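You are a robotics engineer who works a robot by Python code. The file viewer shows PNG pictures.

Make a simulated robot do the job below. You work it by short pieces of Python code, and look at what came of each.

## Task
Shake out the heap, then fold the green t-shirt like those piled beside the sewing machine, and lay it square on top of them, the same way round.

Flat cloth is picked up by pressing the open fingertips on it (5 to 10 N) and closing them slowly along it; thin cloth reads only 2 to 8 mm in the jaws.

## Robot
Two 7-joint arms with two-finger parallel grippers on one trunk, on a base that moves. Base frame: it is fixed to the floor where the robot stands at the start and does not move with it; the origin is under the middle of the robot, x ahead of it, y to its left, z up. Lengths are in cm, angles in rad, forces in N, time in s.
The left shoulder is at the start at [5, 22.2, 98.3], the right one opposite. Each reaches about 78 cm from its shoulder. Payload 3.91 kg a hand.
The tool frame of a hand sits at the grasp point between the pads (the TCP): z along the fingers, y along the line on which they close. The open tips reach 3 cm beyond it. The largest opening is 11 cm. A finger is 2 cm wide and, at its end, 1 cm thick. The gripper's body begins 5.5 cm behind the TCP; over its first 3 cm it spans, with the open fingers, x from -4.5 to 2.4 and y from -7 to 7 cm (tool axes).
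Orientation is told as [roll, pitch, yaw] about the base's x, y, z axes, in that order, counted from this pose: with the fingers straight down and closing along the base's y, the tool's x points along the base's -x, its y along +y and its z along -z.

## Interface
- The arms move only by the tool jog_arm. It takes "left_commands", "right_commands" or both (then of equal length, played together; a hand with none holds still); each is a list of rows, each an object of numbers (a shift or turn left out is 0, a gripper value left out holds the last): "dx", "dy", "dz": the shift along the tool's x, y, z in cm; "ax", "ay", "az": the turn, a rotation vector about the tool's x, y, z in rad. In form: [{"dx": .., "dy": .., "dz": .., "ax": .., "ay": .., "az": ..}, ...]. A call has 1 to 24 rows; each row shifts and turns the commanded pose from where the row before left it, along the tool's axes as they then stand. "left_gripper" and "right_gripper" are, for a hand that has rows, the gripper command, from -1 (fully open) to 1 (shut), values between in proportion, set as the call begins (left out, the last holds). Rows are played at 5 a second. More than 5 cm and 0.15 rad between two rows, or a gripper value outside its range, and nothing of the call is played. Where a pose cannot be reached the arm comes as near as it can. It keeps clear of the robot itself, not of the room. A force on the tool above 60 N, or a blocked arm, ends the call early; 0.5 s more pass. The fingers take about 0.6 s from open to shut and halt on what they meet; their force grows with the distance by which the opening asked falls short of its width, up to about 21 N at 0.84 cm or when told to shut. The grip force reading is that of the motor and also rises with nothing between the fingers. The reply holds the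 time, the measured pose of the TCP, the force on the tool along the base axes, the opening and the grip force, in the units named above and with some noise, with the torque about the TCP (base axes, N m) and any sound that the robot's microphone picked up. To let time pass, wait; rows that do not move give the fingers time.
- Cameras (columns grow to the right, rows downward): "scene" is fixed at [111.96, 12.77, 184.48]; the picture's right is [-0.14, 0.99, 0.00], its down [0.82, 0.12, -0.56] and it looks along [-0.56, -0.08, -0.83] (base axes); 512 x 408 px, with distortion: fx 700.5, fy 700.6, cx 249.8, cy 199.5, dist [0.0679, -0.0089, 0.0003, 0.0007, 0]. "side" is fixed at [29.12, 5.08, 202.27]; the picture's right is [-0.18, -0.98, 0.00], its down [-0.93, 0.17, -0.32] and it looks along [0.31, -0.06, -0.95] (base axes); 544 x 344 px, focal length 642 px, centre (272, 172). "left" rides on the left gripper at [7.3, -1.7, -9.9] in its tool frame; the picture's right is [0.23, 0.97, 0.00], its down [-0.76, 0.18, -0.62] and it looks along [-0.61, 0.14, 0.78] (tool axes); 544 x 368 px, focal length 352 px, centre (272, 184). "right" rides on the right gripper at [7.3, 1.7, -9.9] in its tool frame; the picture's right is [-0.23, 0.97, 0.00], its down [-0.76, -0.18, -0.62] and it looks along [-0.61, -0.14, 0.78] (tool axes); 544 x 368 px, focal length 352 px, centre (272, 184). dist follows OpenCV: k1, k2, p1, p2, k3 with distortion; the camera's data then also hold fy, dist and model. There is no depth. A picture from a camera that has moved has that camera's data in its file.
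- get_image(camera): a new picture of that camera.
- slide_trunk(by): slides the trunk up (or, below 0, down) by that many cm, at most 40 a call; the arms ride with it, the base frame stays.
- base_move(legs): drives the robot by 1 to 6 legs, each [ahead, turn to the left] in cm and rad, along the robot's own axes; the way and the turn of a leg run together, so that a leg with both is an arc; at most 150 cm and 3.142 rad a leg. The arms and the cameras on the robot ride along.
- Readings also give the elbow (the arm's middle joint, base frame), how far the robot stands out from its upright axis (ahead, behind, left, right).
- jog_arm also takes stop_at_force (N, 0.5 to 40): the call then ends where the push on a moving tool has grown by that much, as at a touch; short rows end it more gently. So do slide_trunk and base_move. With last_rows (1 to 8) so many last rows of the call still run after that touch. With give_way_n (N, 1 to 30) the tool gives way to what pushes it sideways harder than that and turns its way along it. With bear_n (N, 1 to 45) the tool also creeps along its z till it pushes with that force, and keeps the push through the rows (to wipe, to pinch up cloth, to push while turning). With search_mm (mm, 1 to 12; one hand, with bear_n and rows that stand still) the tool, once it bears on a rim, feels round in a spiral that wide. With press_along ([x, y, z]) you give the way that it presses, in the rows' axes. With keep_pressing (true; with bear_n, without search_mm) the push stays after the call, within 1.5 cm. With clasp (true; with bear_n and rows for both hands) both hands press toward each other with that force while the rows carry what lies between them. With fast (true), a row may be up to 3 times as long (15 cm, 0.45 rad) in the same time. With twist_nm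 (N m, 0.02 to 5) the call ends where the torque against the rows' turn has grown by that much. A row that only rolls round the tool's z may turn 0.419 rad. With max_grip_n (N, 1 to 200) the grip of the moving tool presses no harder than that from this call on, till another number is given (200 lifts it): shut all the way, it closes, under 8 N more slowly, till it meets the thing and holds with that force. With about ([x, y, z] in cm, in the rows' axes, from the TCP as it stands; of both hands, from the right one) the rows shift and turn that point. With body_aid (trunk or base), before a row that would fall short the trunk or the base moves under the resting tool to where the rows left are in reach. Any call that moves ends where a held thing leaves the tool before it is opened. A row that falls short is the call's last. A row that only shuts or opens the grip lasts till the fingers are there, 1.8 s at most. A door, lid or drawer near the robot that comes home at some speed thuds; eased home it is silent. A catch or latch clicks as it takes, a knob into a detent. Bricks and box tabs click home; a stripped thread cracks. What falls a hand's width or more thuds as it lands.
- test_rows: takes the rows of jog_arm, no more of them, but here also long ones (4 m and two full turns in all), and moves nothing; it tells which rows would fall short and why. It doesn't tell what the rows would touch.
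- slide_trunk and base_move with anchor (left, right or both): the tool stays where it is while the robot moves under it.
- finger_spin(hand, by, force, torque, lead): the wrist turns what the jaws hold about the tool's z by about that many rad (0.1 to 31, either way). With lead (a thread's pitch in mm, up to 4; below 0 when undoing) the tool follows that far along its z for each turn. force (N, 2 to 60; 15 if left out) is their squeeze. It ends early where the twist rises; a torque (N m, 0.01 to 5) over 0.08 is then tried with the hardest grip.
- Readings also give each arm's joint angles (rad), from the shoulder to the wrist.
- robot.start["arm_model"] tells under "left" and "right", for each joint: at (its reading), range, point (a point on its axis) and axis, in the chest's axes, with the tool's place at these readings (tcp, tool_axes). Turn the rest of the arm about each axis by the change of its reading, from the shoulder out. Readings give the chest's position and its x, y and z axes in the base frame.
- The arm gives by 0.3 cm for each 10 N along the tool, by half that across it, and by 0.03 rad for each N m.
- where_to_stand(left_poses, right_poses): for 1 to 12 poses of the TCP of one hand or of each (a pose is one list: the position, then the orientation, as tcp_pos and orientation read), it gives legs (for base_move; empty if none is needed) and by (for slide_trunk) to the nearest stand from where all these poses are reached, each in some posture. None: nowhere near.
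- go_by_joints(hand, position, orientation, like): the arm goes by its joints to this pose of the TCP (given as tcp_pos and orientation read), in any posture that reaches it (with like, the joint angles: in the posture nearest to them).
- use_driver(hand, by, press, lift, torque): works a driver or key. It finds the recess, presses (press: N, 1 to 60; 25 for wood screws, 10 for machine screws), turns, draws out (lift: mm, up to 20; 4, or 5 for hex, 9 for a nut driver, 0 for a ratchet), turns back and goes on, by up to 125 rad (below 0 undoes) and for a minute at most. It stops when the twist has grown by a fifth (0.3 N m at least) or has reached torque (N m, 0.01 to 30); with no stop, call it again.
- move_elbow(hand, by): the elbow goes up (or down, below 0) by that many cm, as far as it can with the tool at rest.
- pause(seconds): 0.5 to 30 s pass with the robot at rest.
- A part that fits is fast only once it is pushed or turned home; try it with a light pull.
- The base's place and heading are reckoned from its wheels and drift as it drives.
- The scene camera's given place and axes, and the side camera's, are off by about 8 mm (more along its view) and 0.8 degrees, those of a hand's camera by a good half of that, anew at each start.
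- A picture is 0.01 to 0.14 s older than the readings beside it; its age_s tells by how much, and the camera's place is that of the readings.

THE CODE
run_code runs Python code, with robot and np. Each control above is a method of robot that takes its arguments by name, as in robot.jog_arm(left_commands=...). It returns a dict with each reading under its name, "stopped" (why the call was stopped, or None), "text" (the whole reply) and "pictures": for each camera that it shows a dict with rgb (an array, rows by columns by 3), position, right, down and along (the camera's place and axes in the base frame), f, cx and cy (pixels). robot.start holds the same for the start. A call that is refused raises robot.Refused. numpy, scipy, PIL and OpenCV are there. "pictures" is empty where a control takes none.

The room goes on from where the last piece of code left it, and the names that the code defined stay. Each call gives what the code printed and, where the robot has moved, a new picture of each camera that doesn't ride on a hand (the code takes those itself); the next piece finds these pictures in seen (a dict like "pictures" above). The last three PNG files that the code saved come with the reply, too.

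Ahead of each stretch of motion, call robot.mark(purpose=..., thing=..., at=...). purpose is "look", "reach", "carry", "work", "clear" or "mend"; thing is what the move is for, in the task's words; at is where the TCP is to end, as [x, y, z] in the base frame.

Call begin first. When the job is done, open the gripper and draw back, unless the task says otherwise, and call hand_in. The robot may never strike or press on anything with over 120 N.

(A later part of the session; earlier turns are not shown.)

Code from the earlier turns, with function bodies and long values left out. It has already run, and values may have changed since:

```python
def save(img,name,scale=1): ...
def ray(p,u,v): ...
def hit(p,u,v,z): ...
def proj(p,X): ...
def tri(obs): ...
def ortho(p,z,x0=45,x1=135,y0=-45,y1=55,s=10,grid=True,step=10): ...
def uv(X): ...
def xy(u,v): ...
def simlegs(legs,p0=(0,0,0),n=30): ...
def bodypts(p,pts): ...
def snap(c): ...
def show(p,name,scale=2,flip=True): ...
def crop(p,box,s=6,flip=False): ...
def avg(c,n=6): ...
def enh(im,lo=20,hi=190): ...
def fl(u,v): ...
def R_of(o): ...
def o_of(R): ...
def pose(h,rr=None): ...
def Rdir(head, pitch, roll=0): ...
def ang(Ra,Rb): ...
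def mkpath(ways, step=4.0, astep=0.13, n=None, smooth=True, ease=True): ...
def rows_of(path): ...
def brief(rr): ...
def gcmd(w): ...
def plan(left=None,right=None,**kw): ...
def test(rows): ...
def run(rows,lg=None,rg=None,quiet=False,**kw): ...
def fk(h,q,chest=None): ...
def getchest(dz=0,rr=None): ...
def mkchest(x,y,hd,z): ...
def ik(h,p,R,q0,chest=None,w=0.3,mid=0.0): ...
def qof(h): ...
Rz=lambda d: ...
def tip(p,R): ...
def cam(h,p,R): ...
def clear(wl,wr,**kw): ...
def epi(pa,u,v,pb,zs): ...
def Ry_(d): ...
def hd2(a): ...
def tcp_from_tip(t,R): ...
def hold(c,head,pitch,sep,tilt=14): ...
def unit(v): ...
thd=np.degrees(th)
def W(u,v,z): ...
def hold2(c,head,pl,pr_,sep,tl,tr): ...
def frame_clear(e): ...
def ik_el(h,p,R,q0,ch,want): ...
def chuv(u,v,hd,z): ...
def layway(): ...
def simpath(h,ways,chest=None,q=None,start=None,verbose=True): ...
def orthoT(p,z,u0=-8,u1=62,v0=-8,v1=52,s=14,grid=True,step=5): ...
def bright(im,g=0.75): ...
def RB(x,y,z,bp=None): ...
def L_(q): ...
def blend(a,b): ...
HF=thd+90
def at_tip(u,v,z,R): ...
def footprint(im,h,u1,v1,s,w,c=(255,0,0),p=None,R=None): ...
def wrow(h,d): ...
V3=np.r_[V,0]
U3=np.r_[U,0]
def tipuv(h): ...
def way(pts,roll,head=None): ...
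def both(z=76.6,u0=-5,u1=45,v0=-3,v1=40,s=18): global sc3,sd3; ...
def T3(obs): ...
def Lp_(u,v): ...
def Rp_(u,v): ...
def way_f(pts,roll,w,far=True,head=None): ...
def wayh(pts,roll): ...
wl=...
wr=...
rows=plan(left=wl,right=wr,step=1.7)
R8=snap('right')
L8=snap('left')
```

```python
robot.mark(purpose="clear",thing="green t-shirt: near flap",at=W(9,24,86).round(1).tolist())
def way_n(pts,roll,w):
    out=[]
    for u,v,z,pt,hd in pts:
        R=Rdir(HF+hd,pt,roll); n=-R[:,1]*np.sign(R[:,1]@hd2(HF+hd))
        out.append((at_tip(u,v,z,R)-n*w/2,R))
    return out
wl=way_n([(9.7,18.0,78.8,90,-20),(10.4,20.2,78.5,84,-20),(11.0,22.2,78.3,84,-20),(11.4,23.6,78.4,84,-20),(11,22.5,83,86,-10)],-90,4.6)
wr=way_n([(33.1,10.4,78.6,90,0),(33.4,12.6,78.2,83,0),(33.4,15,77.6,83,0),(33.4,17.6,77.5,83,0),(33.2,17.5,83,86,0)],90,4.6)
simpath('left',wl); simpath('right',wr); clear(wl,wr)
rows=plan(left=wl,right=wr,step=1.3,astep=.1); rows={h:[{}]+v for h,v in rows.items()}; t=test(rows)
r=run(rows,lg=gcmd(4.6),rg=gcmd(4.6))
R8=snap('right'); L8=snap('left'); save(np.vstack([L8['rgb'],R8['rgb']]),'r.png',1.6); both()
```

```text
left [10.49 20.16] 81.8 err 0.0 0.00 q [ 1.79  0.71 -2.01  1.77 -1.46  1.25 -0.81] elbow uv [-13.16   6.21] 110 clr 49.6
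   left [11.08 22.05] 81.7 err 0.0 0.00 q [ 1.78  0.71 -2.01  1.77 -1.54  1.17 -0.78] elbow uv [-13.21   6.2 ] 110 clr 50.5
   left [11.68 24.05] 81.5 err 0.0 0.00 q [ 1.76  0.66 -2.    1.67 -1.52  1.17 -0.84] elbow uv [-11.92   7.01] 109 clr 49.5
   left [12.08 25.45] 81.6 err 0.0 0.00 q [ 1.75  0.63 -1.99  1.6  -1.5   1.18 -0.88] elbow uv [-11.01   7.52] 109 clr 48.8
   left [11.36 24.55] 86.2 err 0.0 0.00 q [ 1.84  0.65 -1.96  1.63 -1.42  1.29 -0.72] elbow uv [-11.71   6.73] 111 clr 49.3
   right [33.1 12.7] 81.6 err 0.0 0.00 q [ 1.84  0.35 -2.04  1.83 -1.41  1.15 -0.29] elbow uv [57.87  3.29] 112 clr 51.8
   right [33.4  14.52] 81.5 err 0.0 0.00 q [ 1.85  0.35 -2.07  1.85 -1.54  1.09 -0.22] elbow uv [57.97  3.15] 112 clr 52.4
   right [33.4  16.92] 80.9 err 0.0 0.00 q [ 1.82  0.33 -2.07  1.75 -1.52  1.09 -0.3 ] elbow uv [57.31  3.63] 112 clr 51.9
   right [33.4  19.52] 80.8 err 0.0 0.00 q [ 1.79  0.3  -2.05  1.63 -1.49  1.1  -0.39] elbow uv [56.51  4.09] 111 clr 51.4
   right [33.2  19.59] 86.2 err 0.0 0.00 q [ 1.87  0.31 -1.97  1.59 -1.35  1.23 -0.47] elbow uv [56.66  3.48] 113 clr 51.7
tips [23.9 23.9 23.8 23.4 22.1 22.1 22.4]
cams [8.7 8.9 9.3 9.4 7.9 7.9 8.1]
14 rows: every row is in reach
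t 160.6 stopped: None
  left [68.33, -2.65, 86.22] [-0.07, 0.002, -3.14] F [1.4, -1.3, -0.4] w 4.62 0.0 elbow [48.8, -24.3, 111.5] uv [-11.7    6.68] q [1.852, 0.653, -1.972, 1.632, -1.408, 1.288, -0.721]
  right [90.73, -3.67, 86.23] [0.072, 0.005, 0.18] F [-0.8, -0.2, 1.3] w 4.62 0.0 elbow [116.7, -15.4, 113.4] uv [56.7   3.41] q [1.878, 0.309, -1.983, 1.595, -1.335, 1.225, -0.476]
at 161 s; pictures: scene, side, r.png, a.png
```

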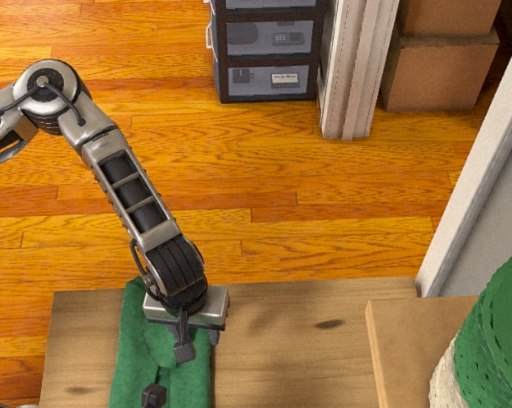

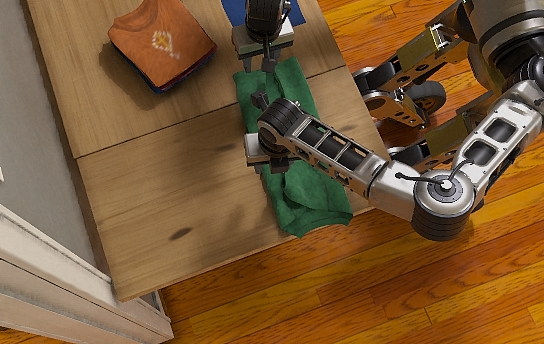

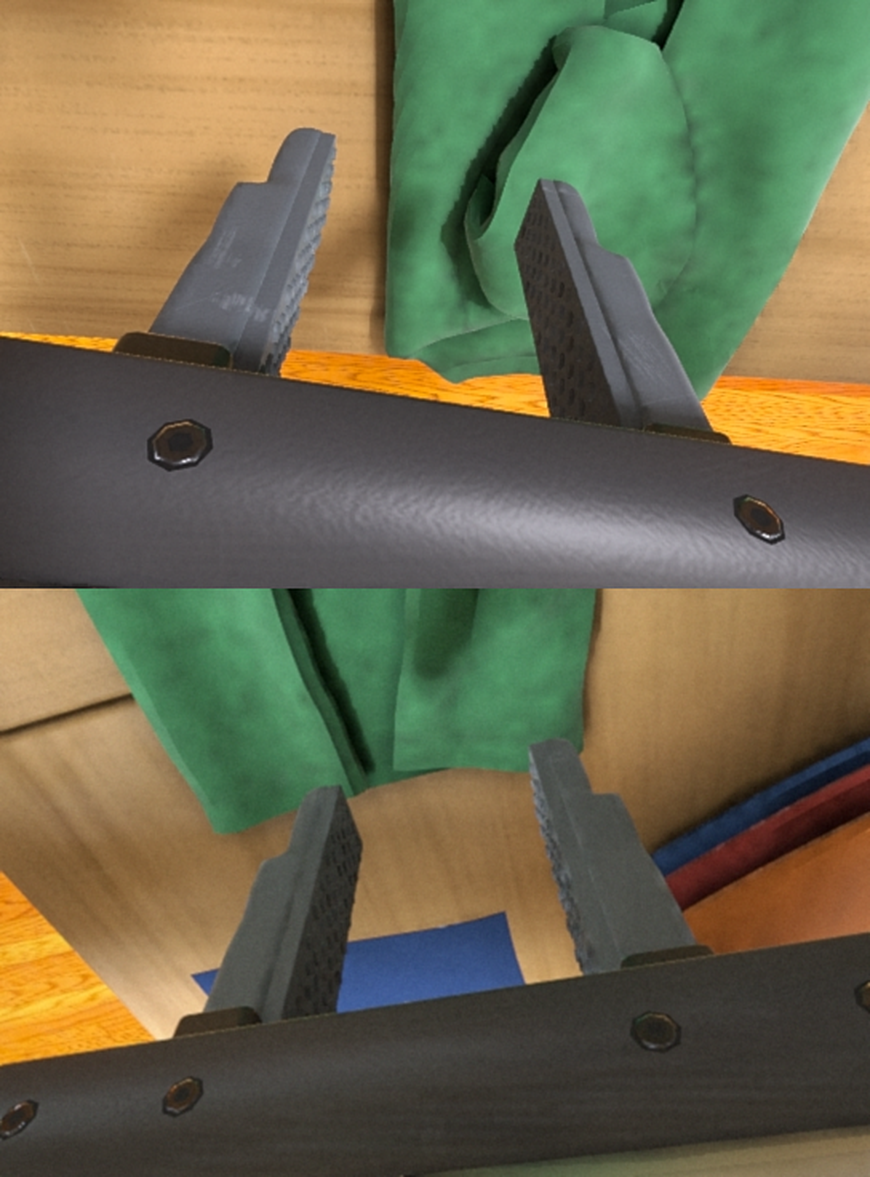

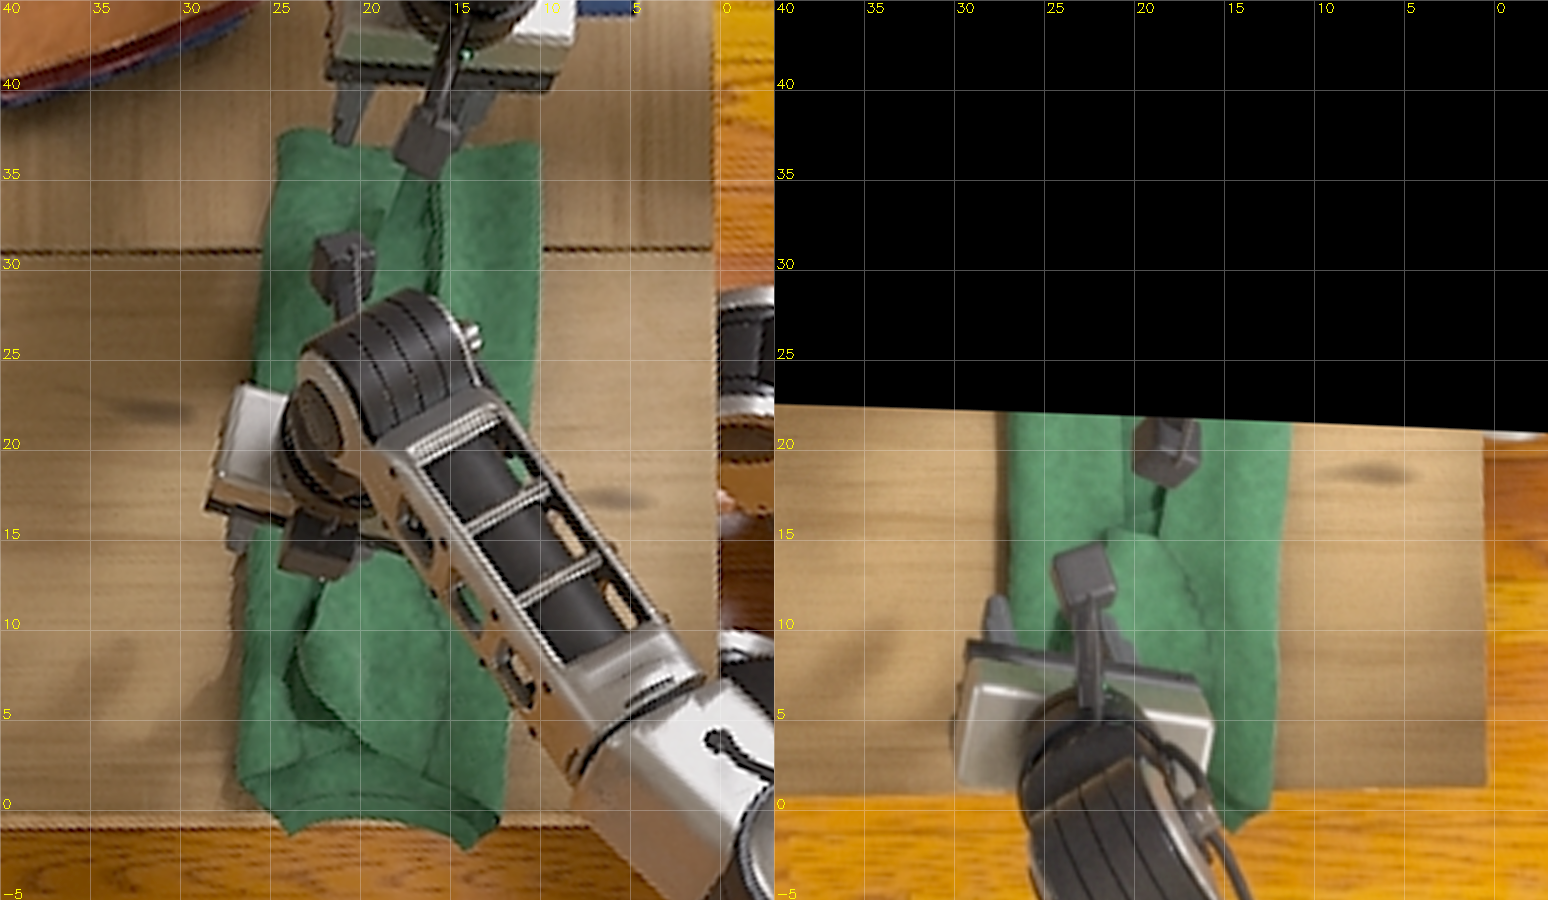

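```python
R8=avg('right',2); L8=avg('left',2)
save(np.hstack([orthoT(L8,76.8,u0=-6,u1=18,v0=6,v1=32,s=30,step=2),orthoT(R8,76.8,u0=18,u1=42,v0=6,v1=32,s=30,step=2)]),'a.png')
HB=thd+180
def Rh(h,pt,t,hd=0): return Rdir(HB+hd,pt,90 if h=='right' else -90)@Ry_(-t)
def wayb(h,pts):
    out=[]
    for u,v,z,pt,t in pts:
        R=Rh(h,pt,t); out.append((at_tip(u,v,z,R),R))
    return out
midL=Rdir(HF+40,88,-90); midR=Rdir(HF+45,88,90)@Ry_(-8)
wl=[(at_tip(18,25,85,midL),midL)]+wayb('left',[(33.8,23,81,86,0)])
wr=[(at_tip(36,13,84,midR),midR)]+wayb('right',[(33.8,13,81,86,16)])
simpath('left',wl); simpath('right',wr); clear(wl,wr)
rows=plan(left=wl,right=wr,step=3); t=test(rows)
```

```text
left [18.07 24.92] 88.0 err 0.0 0.00 q [ 1.88  0.41 -1.98  1.46 -1.29  1.34  0.19] elbow uv [-5.08  8.92] 113 clr 46.7
   left [34.01 23.  ] 84.0 err 0.0 0.00 q [ 1.76 -0.13 -2.02  0.99 -1.17  1.36  1.13] elbow uv [10.92  9.29] 110 clr 45.4
   right [35.78 12.63] 87.0 err 0.0 0.00 q [ 1.97  0.44 -1.99  1.96 -1.46  1.26 -1.01] elbow uv [60.06  1.18] 115 clr 52.4
   right [34.   12.17] 83.9 err 0.0 0.00 q [ 1.92  0.47 -2.05  2.1  -1.76  1.06 -1.57] elbow uv [61.04  1.18] 114 clr 54.3
tips [22.4 22.7 23.3 23.6 23.6 23.4 22.9 22.1 21.  19.6 17.9 16.1 14.1 12.2
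 10.7 10.3]
cams [ 8.2  9.1 11.4 14.  16.6 19.1 21.3 23.2 24.7 26.  27.  27.7 28.2 28.3
 28.2 28. ]
15 rows: every row is in reach
at 161 s; pictures: scene, side, a.png
```

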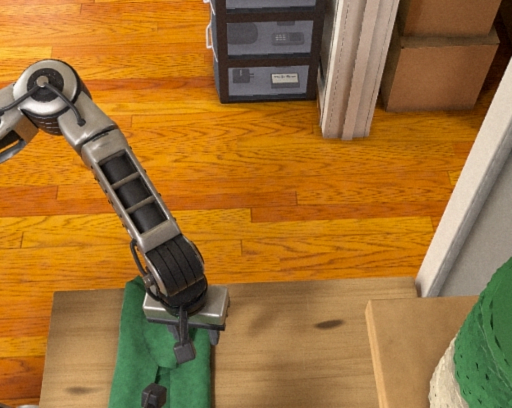

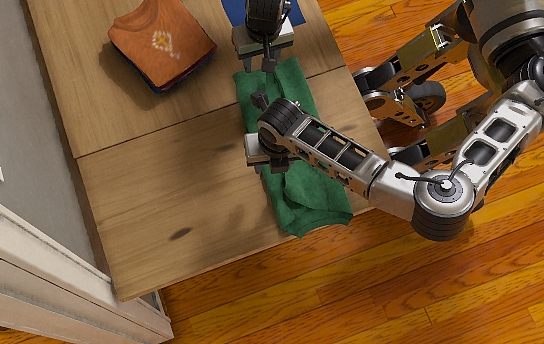

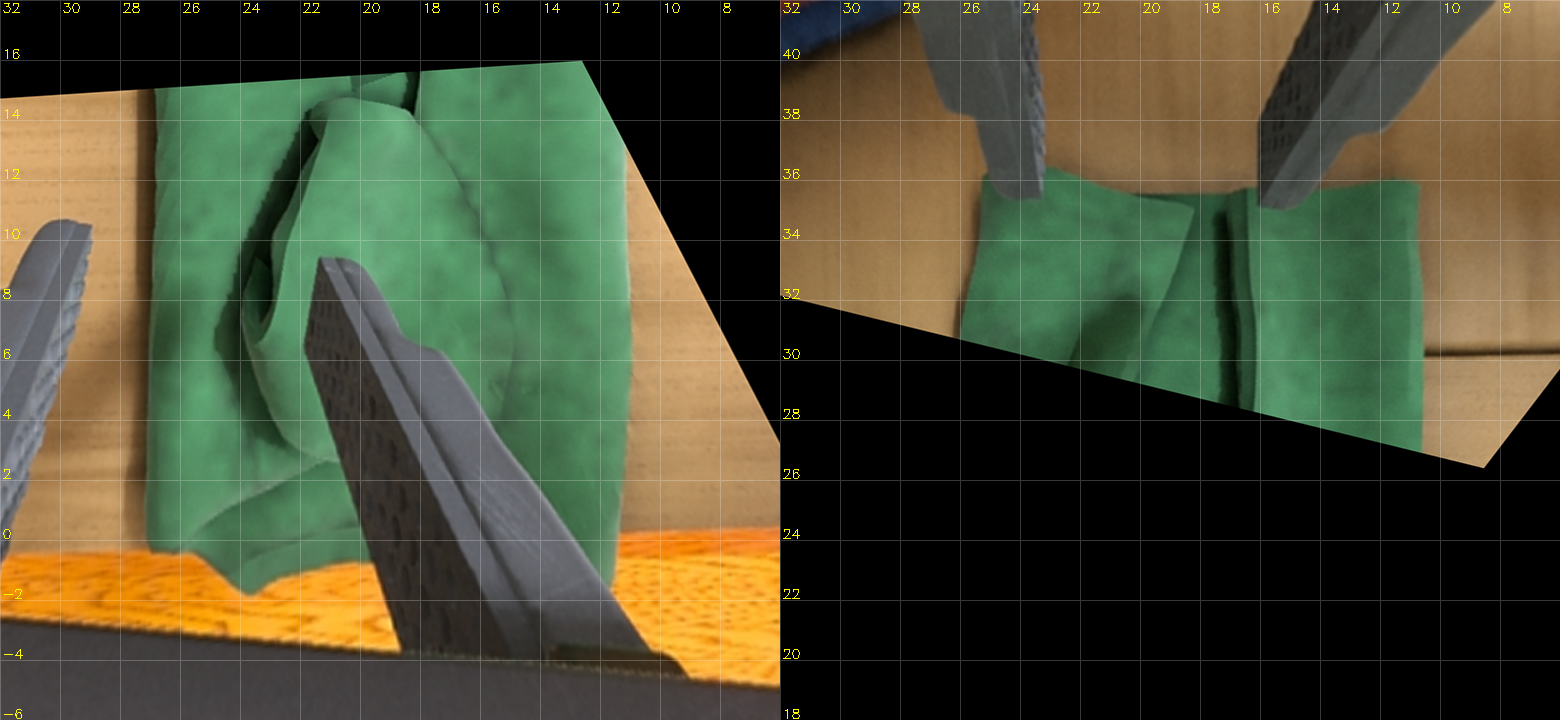

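```python
robot.mark(purpose="reach",thing="hem of the green t-shirt",at=W(33.8,18,81).round(1).tolist())
wl=[(at_tip(18,25,85,midL),midL)]+wayb('left',[(32.5,23,81.5,87,0),(33.85,22.9,78.4,87,0)])
wr=[(at_tip(36,13,84,midR),midR)]+wayb('right',[(34.2,12.7,81.5,87,12),(33.65,13.1,78.4,87,11)])
rows=plan(left=wl,right=wr,step=2.5); t=test(rows)
if 'every row' in t['text']:
    r=run(rows,lg=gcmd(3.6),rg=gcmd(3.6))
    R8=snap('right'); L8=snap('left'); save(np.vstack([L8['rgb'],R8['rgb']]),'r.png',1.6)
    save(np.hstack([footprint(orthoT(L8,77,u0=24,u1=44,v0=8,v1=30,s=30,step=2),'left',44,30,30,3.6),footprint(orthoT(R8,77,u0=24,u1=44,v0=6,v1=28,s=30,step=2),'right',44,28,30,3.6)]),'a.png')
```

```text
16 rows: every row is in reach
t 164.3 stopped: None
  left [90.89, -0.15, 81.28] [-0.058, -0.002, -1.393] F [0.6, -2.1, 0.3] w 3.64 0.1 elbow [70.5, -17.5, 108.3] uv [10.86  9.53] q [1.7, -0.127, -2.023, 0.986, -1.215, 1.316, 1.136]
  right [92.56, -10.47, 81.32] [0.049, -0.192, 1.737] F [1.3, 0.1, 1.0] w 3.64 0.1 elbow [120.4, -15.9, 111.7] uv [60.25  2.27] q [1.833, 0.435, -2.049, 2.004, -1.703, 1.072, -1.649]
at 164 s; pictures: scene, side, r.png, a.png
```

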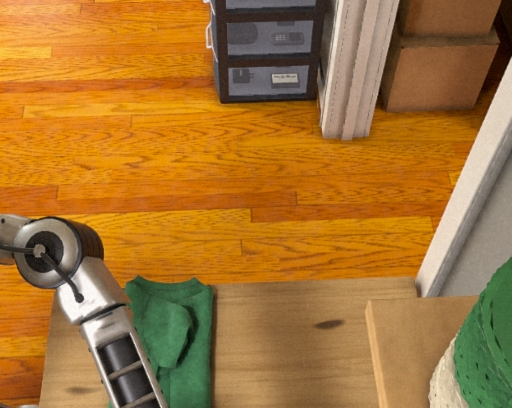

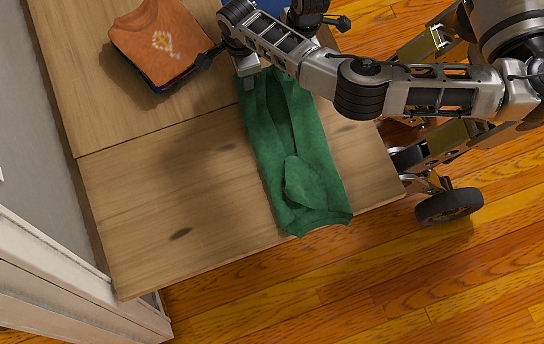

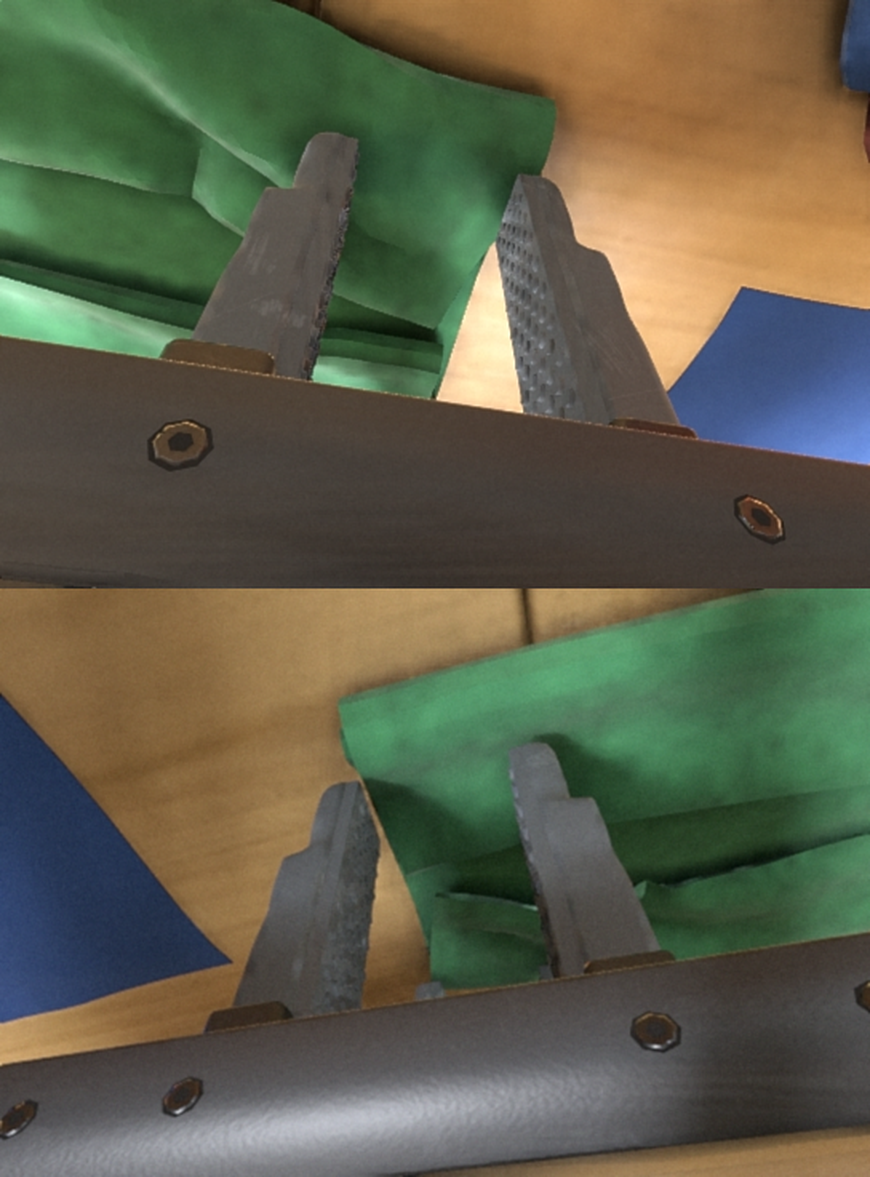

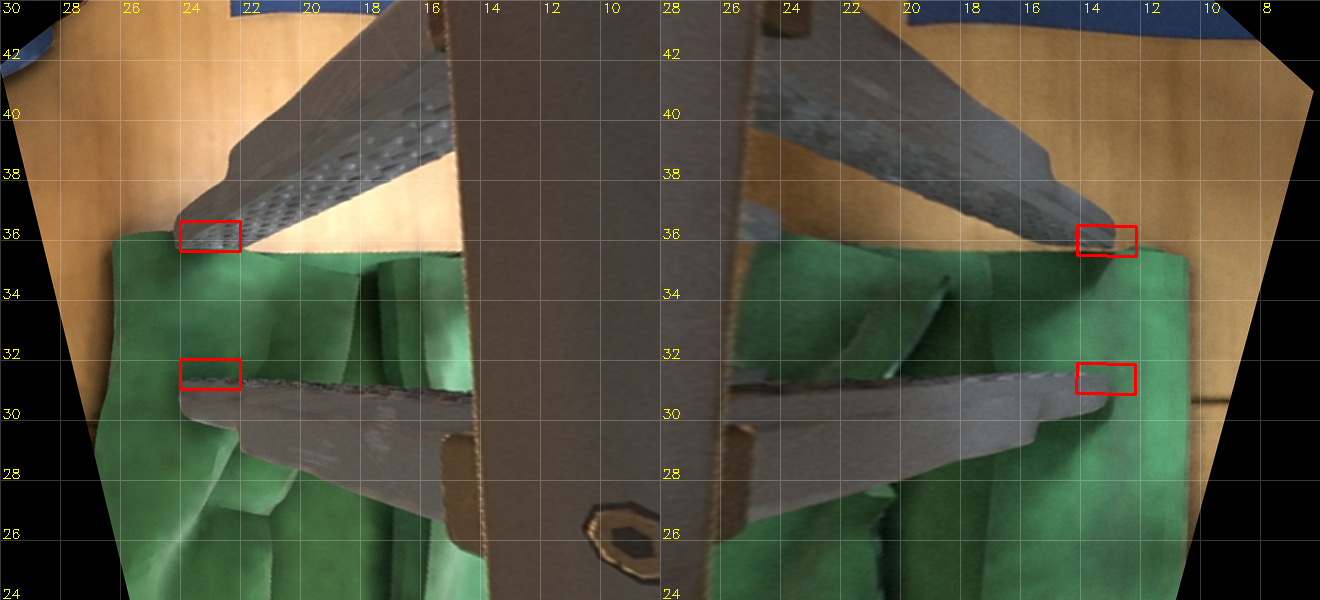

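```python
rows=plan(left=wayb('left',[(33.45,23.2,77.3,88,0)]),right=wayb('right',[(33.2,13.0,77.4,88,11)]),step=0.7)
r=run(rows,quiet=True)
r=run({'left':[{}]*9,'right':[{}]*9},bear_n=7)
robot.mark(purpose="work",thing="green t-shirt: fold the hem up to the collar",at=W(2.5,19.3,82).round(1).tolist())
if min(r['left_wrist_force'][2],r['right_wrist_force'][2])<4: r=run({'left':[{}]*3,'right':[{}]*3},bear_n=7)
r=run({h:[wrow(h,-0.36*U3)]*4+[{}]*4 for h in ('left','right')},lg=1,rg=1,bear_n=7,max_grip_n=7)
R8=snap('right'); L8=snap('left'); save(np.vstack([L8['rgb'],R8['rgb']]),'r.png',1.6)
print(tipuv('left'),tipuv('right'))
```

```text
t 167.3 stopped: None
  left [90.42, -0.11, 79.44] [-0.033, 0.007, -1.393] F [0.9, -1.8, 4.5] w 3.6 0.1 elbow [70.0, -17.4, 107.8] uv [10.38  9.71] q [1.686, -0.11, -2.066, 1.016, -1.208, 1.241, 1.136]
  right [92.0, -10.55, 79.59] [0.04, -0.194, 1.745] F [1.2, -0.7, 4.3] w 3.64 0.2 elbow [119.4, -15.4, 110.7] uv [59.36  2.94] q [1.794, 0.4, -2.066, 1.979, -1.745, 1.059, -1.628]
t 170.0 stopped: None
  left [88.98, -0.28, 79.37] [-0.026, 0.009, -1.393] F [3.8, -2.6, 8.7] w 0.8 4.2 elbow [68.4, -17.3, 108.2] uv [ 8.83 10.1 ] q [1.696, -0.058, -2.07, 1.08, -1.218, 1.218, 1.145]
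  right [90.51, -10.7, 79.53] [0.04, -0.19, 1.747] F [1.2, -0.9, 7.2] w 0.91 5.3 elbow [118.0, -15.0, 110.4] uv [58.05  3.58] q [1.78, 0.353, -2.049, 1.946, -1.733, 1.068, -1.616]
[32.02 23.23 76.37] [31.64 13.24 76.59]
at 170 s; pictures: scene, side, r.png
```

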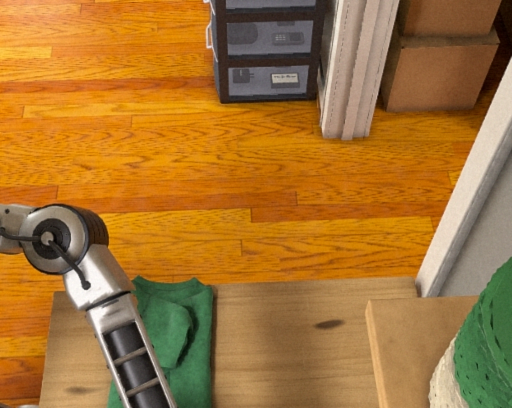

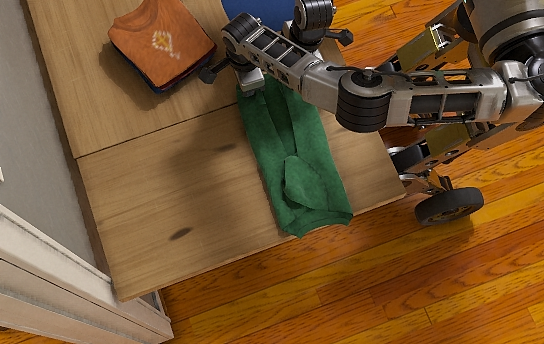

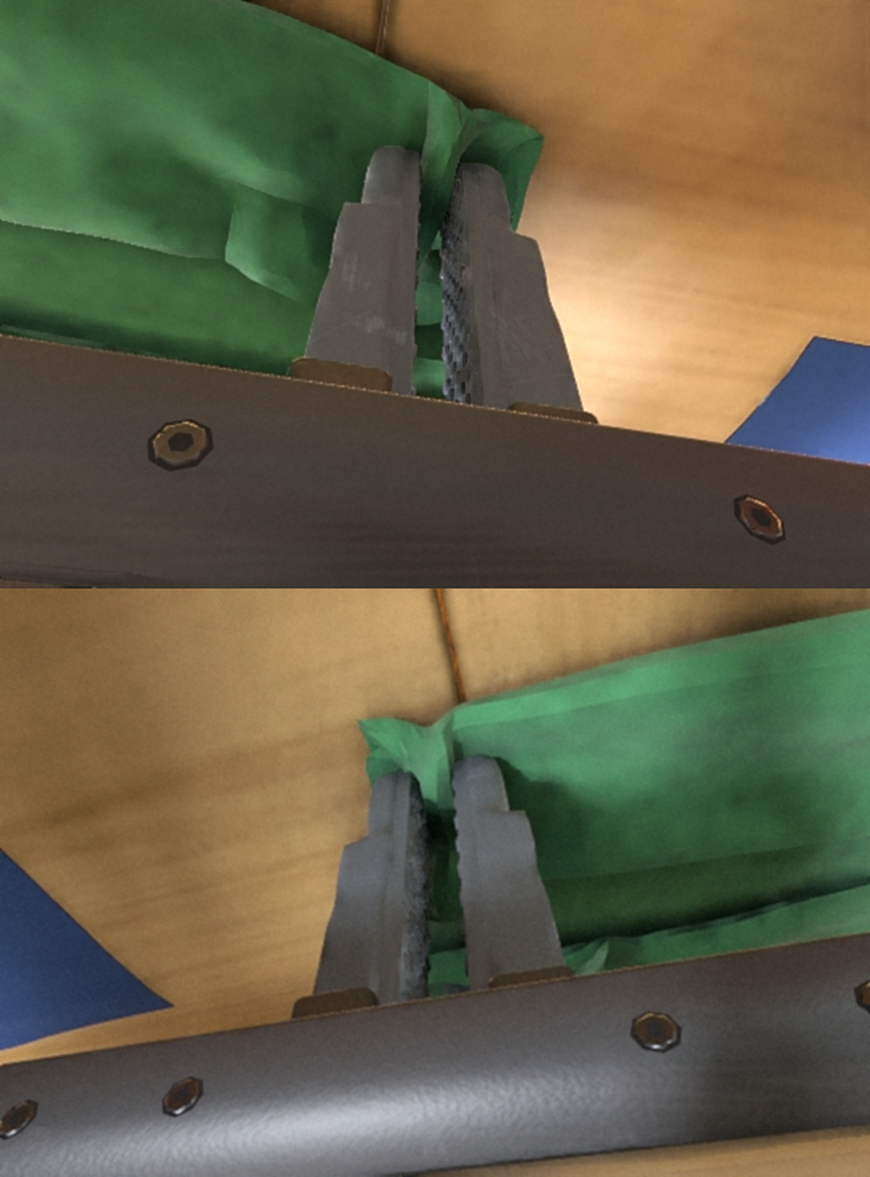

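```python
arc=[(31.6,78.5),(29.5,83),(25,87.3),(18,89.2),(11,87.3),(6.5,83.3),(4.3,79.8)]
def hw(h,arc):
    out=[]
    for u,z in arc:
        f=(31.8-u)/27.5
        out.append((u+(0.15 if h=='left' else -0.15),(23.2 if h=='left' else 13.2)+1.05*f,z,88+2*f,(0+2*f) if h=='left' else 11+9*f))
    return wayb(h,out)
wl,wr=hw('left',arc),hw('right',arc)
simpath('left',wl); simpath('right',wr)
t=test(plan(left=wl,right=wr,step=2.5))
rows=plan(left=wl[:4],right=wr[:4],step=2.3)
r=run(rows,lg=1,rg=1,max_grip_n=200)
R8=snap('right'); L8=snap('left'); save(np.vstack([L8['rgb'],R8['rgb']]),'r.png',1.6)
```

```text
left [31.85 23.21] 81.5 err 0.0 0.00 q [ 1.74 -0.05 -2.05  1.09 -1.19  1.26  1.14] elbow uv [8.48 9.92] 109 clr 45.6
   left [29.75 23.3 ] 86.0 err 0.0 0.00 q [ 1.83  0.04 -2.02  1.19 -1.16  1.32  1.13] elbow uv [5.93 9.81] 112 clr 45.6
   left [25.23 23.49] 90.3 err 0.0 0.00 q [ 1.93  0.19 -2.    1.32 -1.13  1.37  1.1 ] elbow uv [1.38 9.23] 115 clr 45.9
   left [18.2  23.78] 92.2 err 0.0 0.00 q [ 1.99  0.4  -2.01  1.45 -1.14  1.39  1.03] elbow uv [-4.83  7.89] 116 clr 46.8
   left [11.18 24.07] 90.3 err 0.0 0.00 q [ 1.99  0.59 -2.06  1.55 -1.19  1.37  0.93] elbow uv [-10.23   6.27] 115 clr 48.7
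   left [ 6.66 24.26] 86.3 err 0.0 0.00 q [ 1.94  0.7  -2.12  1.58 -1.26  1.3   0.86] elbow uv [-13.09   5.36] 113 clr 50.6
   left [ 4.45 24.35] 82.8 err 0.0 0.00 q [ 1.88  0.74 -2.15  1.57 -1.3   1.24  0.81] elbow uv [-14.13   5.13] 111 clr 51.8
   right [31.55 12.63] 81.4 err 0.0 0.00 q [ 1.82  0.36 -2.02  1.96 -1.69  1.1  -1.62] elbow uv [58.05  3.23] 112 clr 52.3
   right [29.44 12.68] 85.9 err 0.0 0.00 q [ 1.89  0.31 -1.94  1.94 -1.58  1.17 -1.63] elbow uv [56.74  3.12] 114 clr 52.3
   right [24.93 12.77] 90.2 err 0.0 0.00 q [ 1.96  0.18 -1.84  1.85 -1.48  1.25 -1.6 ] elbow uv [52.9   3.53] 116 clr 52.0
   right [17.9  12.92] 92.1 err 0.0 0.00 q [ 1.98 -0.04 -1.79  1.65 -1.45  1.29 -1.57] elbow uv [46.12  3.99] 117 clr 51.5
   right [10.87 13.08] 90.2 err 0.0 0.00 q [ 1.94 -0.29 -1.81  1.41 -1.48  1.29 -1.55] elbow uv [38.87  3.6 ] 115 clr 51.5
   right [ 6.36 13.18] 86.1 err 0.8 0.04 q [ 1.52 -0.37 -1.58  1.29 -1.95  1.53 -1.58] elbow uv [36.73  4.56] 104 clr 50.9
   right [ 4.15 13.22] 82.6 err 2.0 0.09 q [ 1.38 -0.37 -1.57  1.29 -2.12  1.49 -1.59] elbow uv [36.69  4.1 ] 100 clr 51.4
17 rows: right hand would fall short: row 15, 16, 17 (row 15: joint 2 at its end (1 is at the shoulder); short by 1.3 cm and 0.0 rad; no clear posture reaches the last pose from here; it does with the tool turned by [0.157, 0.209, 0.07] rad about the base axes; with body_aid the robot looks for a place from which the rows are in reach)
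t 172.6 stopped: None
  left [75.28, -2.17, 91.92] [-0.028, -0.024, -1.389] F [1.9, -0.4, -0.5] w 0.38 20.9 elbow [55.4, -21.6, 115.7] uv [-4.73  8.17] q [1.979, 0.396, -1.998, 1.45, -1.152, 1.412, 1.037]
  right [76.87, -12.91, 91.77] [0.019, -0.269, 1.742] F [-0.1, 1.2, 0.6] w 0.53 14.6 elbow [106.2, -16.5, 116.5] uv [46.17  4.19] q [1.974, -0.044, -1.787, 1.658, -1.457, 1.293, -1.559]
at 173 s; pictures: scene, side, r.png
```

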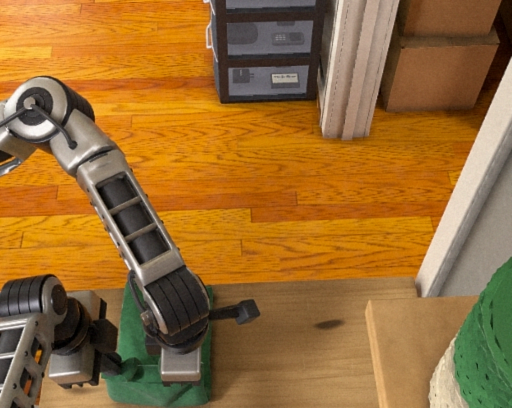

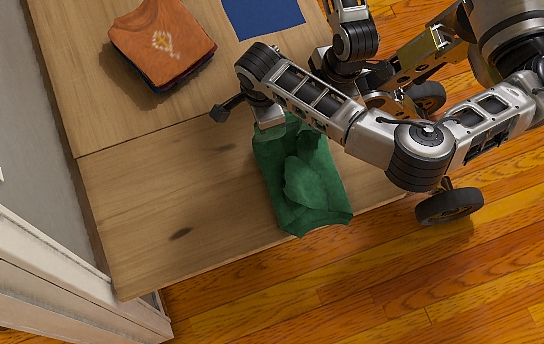

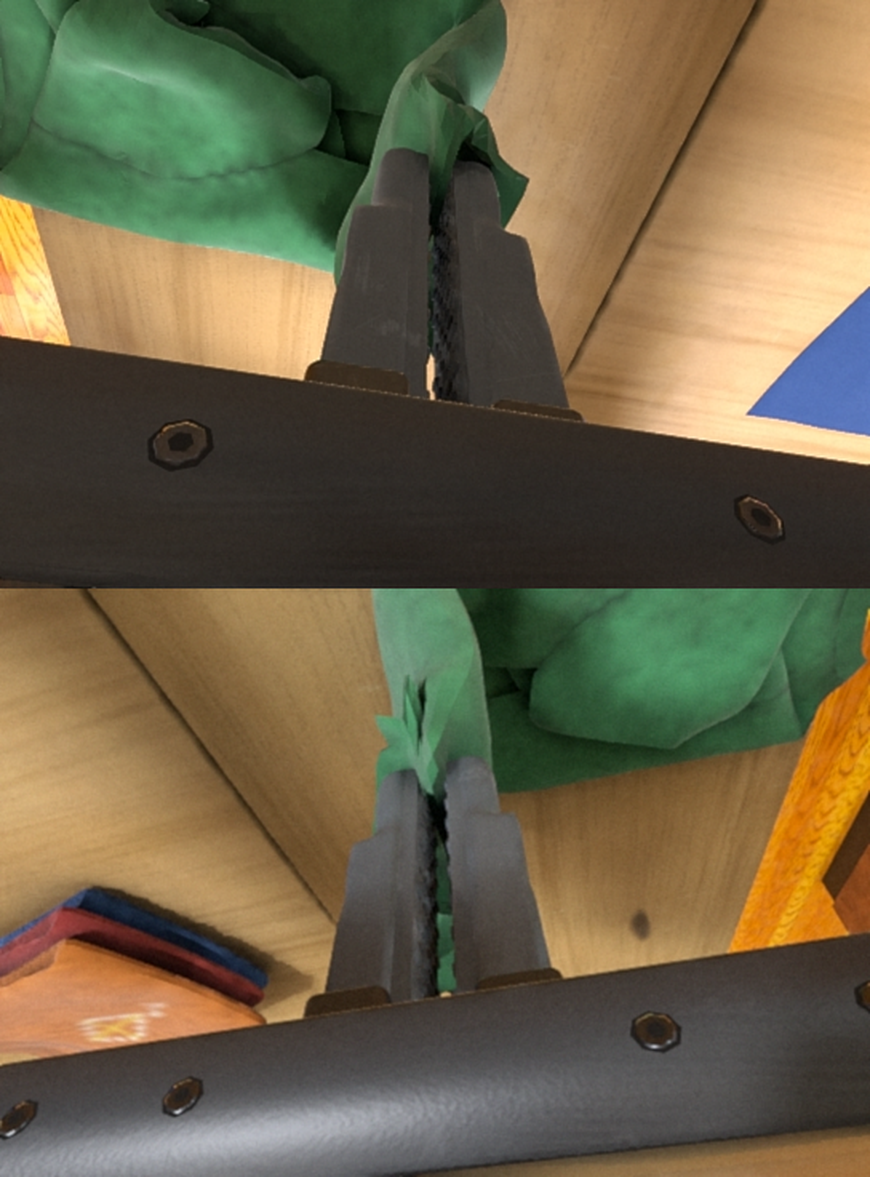

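```python
wl=wayb('left',[(11.3,24.0,87.3,84,1),(6.9,24.2,83.5,80,1),(4.6,24.3,79.9,78,1)])
wr=wayb('right',[(11.0,14.0,87.3,78,15),(6.6,14.2,83.5,71,14),(4.3,14.3,79.9,67,13)])
simpath('right',wr)
rows=plan(left=wl,right=wr,step=2.0); t=test(rows)
if 'every row' in t['text']:
    r=run(rows)
    R8=snap('right'); L8=snap('left'); save(np.vstack([L8['rgb'],R8['rgb']]),'r.png',1.6); both(z=77.3,u1=30,v0=3,v1=35,s=22)
```

```text
right [11.6  13.22] 90.1 err 0.0 0.00 q [ 1.88 -0.14 -1.77  1.55 -1.52  1.14 -1.51] elbow uv [43.5   4.91] 114 clr 50.6
   right [ 7.55 13.47] 86.3 err 0.0 0.00 q [ 1.77 -0.21 -1.81  1.46 -1.61  0.99 -1.47] elbow uv [41.4   5.43] 110 clr 50.1
   right [ 5.44 13.63] 82.6 err 0.0 0.00 q [ 1.67 -0.25 -1.86  1.39 -1.68  0.89 -1.47] elbow uv [40.19  5.57] 108 clr 49.9
10 rows: every row is in reach
t 175.2 stopped: None
  left [62.33, -3.91, 82.79] [-0.204, -0.017, -1.389] F [1.6, -0.5, 1.2] w 0.38 21.2 elbow [49.6, -23.9, 112.5] uv [-10.84   6.93] q [1.901, 0.611, -2.197, 1.569, -1.389, 1.328, 0.951]
  right [64.45, -14.39, 82.53] [0.41, -0.215, 1.656] F [0.4, 0.7, 0.0] w 0.53 14.0 elbow [100.1, -16.2, 107.4] uv [40.22  5.57] q [1.662, -0.255, -1.857, 1.393, -1.693, 0.888, -1.456]
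at 175 s; pictures: scene, side, r.png, a.png
```

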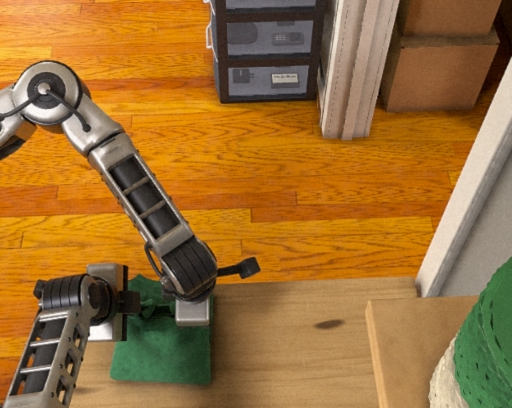

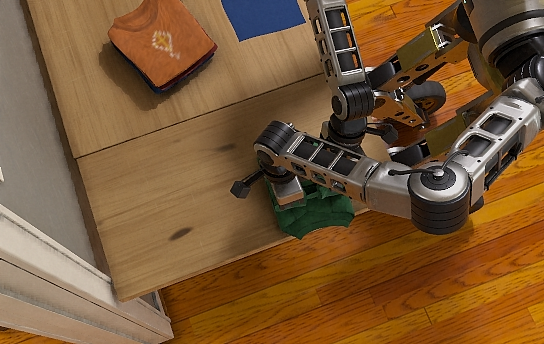

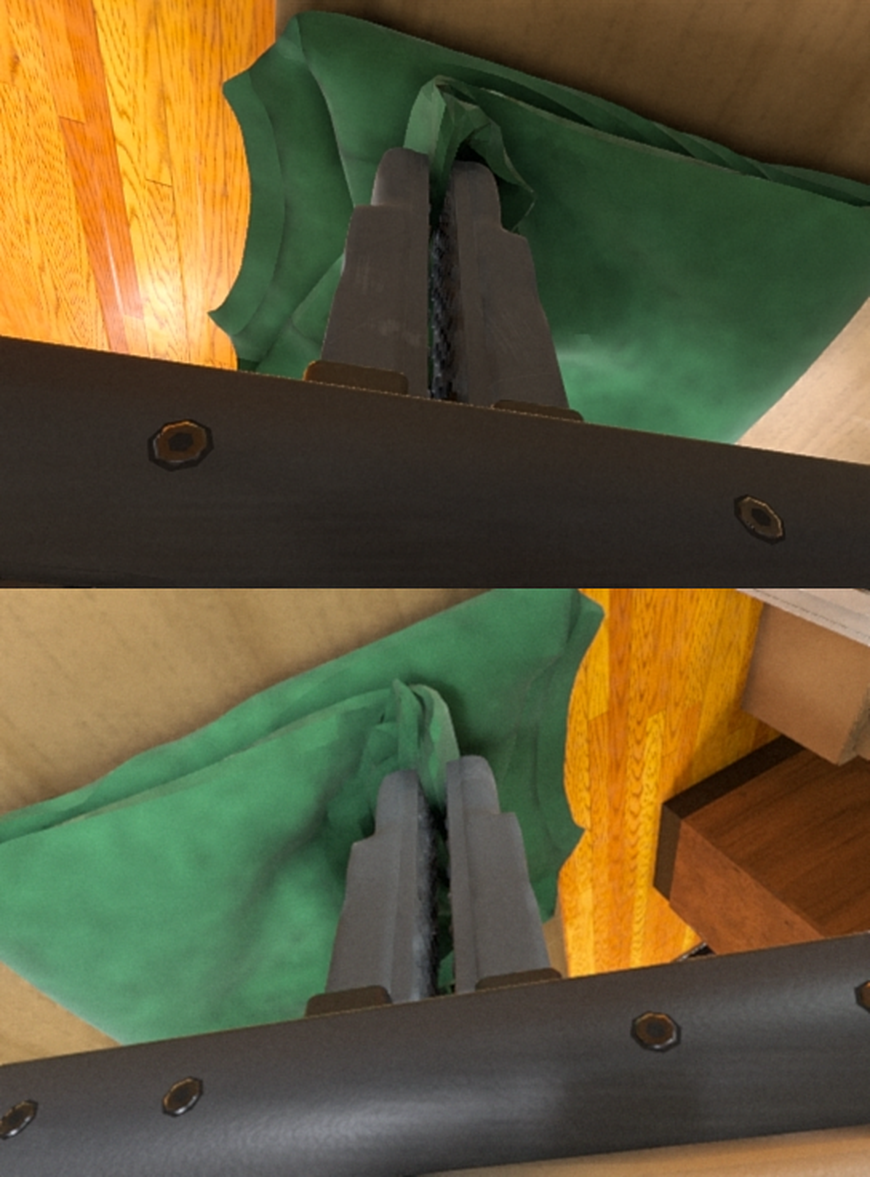

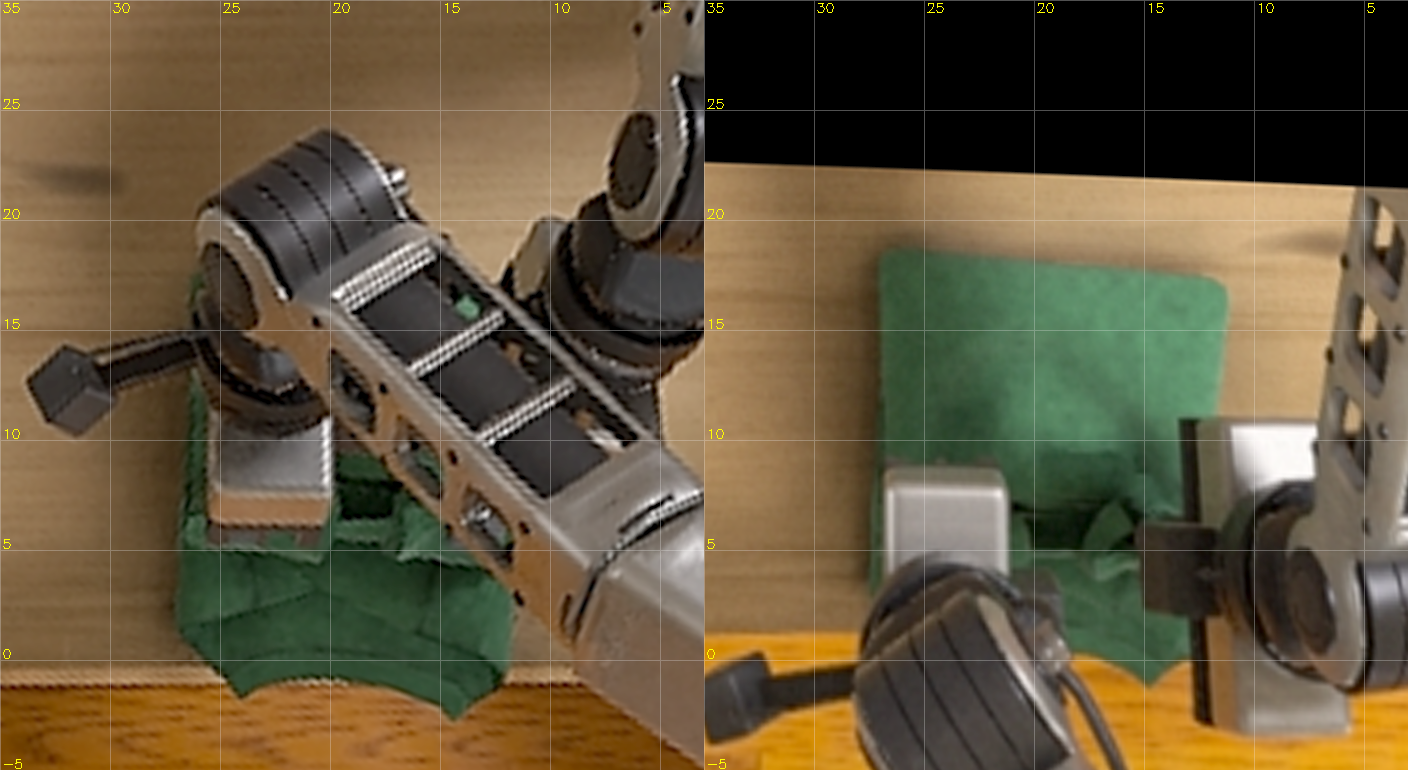

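```python
def wayt(h,pts,w):   # by the pad edge of the finger on the +u side
    out=[]
    for u,v,z,pt,t in pts:
        R=Rh(h,pt,t); n=R[:,1]*np.sign(R[:,1]@U3)
        out.append((at_tip(u,v,z,R)-n*w/2,R))
    return out
wl=wayt('left',[(6.9,24.3,79.8,78,1),(4.4,24.3,79.3,78,1),(2.3,24.3,78.7,78,1),(0.2,24.3,78.3,78,1),(0.6,25,83,80,0)],5)
wr=wayt('right',[(6.6,14.3,79.8,66,13),(4.2,14.3,79.4,61,13),(2.1,14.3,78.8,57,12),(0.2,14.3,78.4,54,11),(2.5,13.8,83,57,12)],5)
simpath('left',wl); simpath('right',wr)
rows=plan(left=wl,right=wr,step=1.3,astep=.1); rows={h:[{}]+v for h,v in rows.items()}; t=test(rows)
if 'every row' in t['text']:
    robot.mark(purpose="clear",thing="green t-shirt: hem",at=W(0,19,86).round(1).tolist())
    r=run(rows,lg=gcmd(5),rg=gcmd(5))
    R8=snap('right'); L8=snap('left'); save(np.vstack([L8['rgb'],R8['rgb']]),'r.png',1.6); both(z=77.5,u1=30,v0=3,v1=35,s=22)
```

```text
left [ 5.08 24.35] 83.3 err 0.0 0.00 q [ 1.91  0.61 -2.2   1.57 -1.39  1.34  0.95] elbow uv [-10.86   6.82] 113 clr 49.5
   left [ 2.58 24.35] 82.8 err 0.0 0.00 q [ 1.92  0.67 -2.22  1.58 -1.41  1.33  0.91] elbow uv [-12.46   6.01] 112 clr 50.6
   left [ 0.48 24.35] 82.2 err 0.0 0.00 q [ 1.91  0.72 -2.24  1.59 -1.43  1.31  0.87] elbow uv [-13.7    5.33] 112 clr 51.5
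   left [-1.62 24.35] 81.8 err 0.0 0.00 q [ 1.92  0.77 -2.26  1.59 -1.45  1.3   0.83] elbow uv [-14.89   4.58] 112 clr 52.5
   left [-1.34 25.  ] 86.4 err 0.0 0.00 q [ 2.    0.79 -2.21  1.59 -1.39  1.37  0.79] elbow uv [-15.48   3.59] 114 clr 53.6
   right [ 5.51 13.63] 83.5 err 0.0 0.00 q [ 1.67 -0.24 -1.84  1.41 -1.68  0.89 -1.46] elbow uv [40.7   5.66] 108 clr 49.8
   right [ 3.43 13.63] 83.2 err 0.0 0.00 q [ 1.63 -0.26 -1.84  1.38 -1.73  0.81 -1.44] elbow uv [40.09  5.61] 107 clr 49.9
   right [ 1.6  13.68] 82.6 err 0.0 0.00 q [ 1.58 -0.28 -1.83  1.32 -1.74  0.74 -1.46] elbow uv [39.4   5.47] 105 clr 50.0
   right [-0.09 13.73] 82.3 err 0.0 0.00 q [ 1.54 -0.31 -1.82  1.26 -1.73  0.7  -1.5 ] elbow uv [38.52  5.21] 104 clr 50.3
   right [ 2.   13.18] 86.8 err 0.0 0.00 q [ 1.66 -0.25 -1.76  1.39 -1.69  0.81 -1.45] elbow uv [40.27  5.58] 108 clr 49.9
12 rows: every row is in reach
t 178.5 stopped: None
  left [55.78, -4.38, 86.43] [-0.178, 0.0, -1.389] F [1.1, -1.9, -1.3] w 5.04 0.0 elbow [45.2, -28.0, 112.2] uv [-15.9    3.67] q [1.941, 0.817, -2.117, 1.585, -1.443, 1.433, 0.798]
  right [61.17, -15.43, 86.87] [0.585, -0.169, 1.635] F [1.0, -0.5, 0.2] w 4.97 0.0 elbow [100.2, -16.1, 107.5] uv [40.34  5.65] q [1.66, -0.248, -1.754, 1.382, -1.677, 0.817, -1.463]
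at 178 s; pictures: scene, side, r.png, a.png
```

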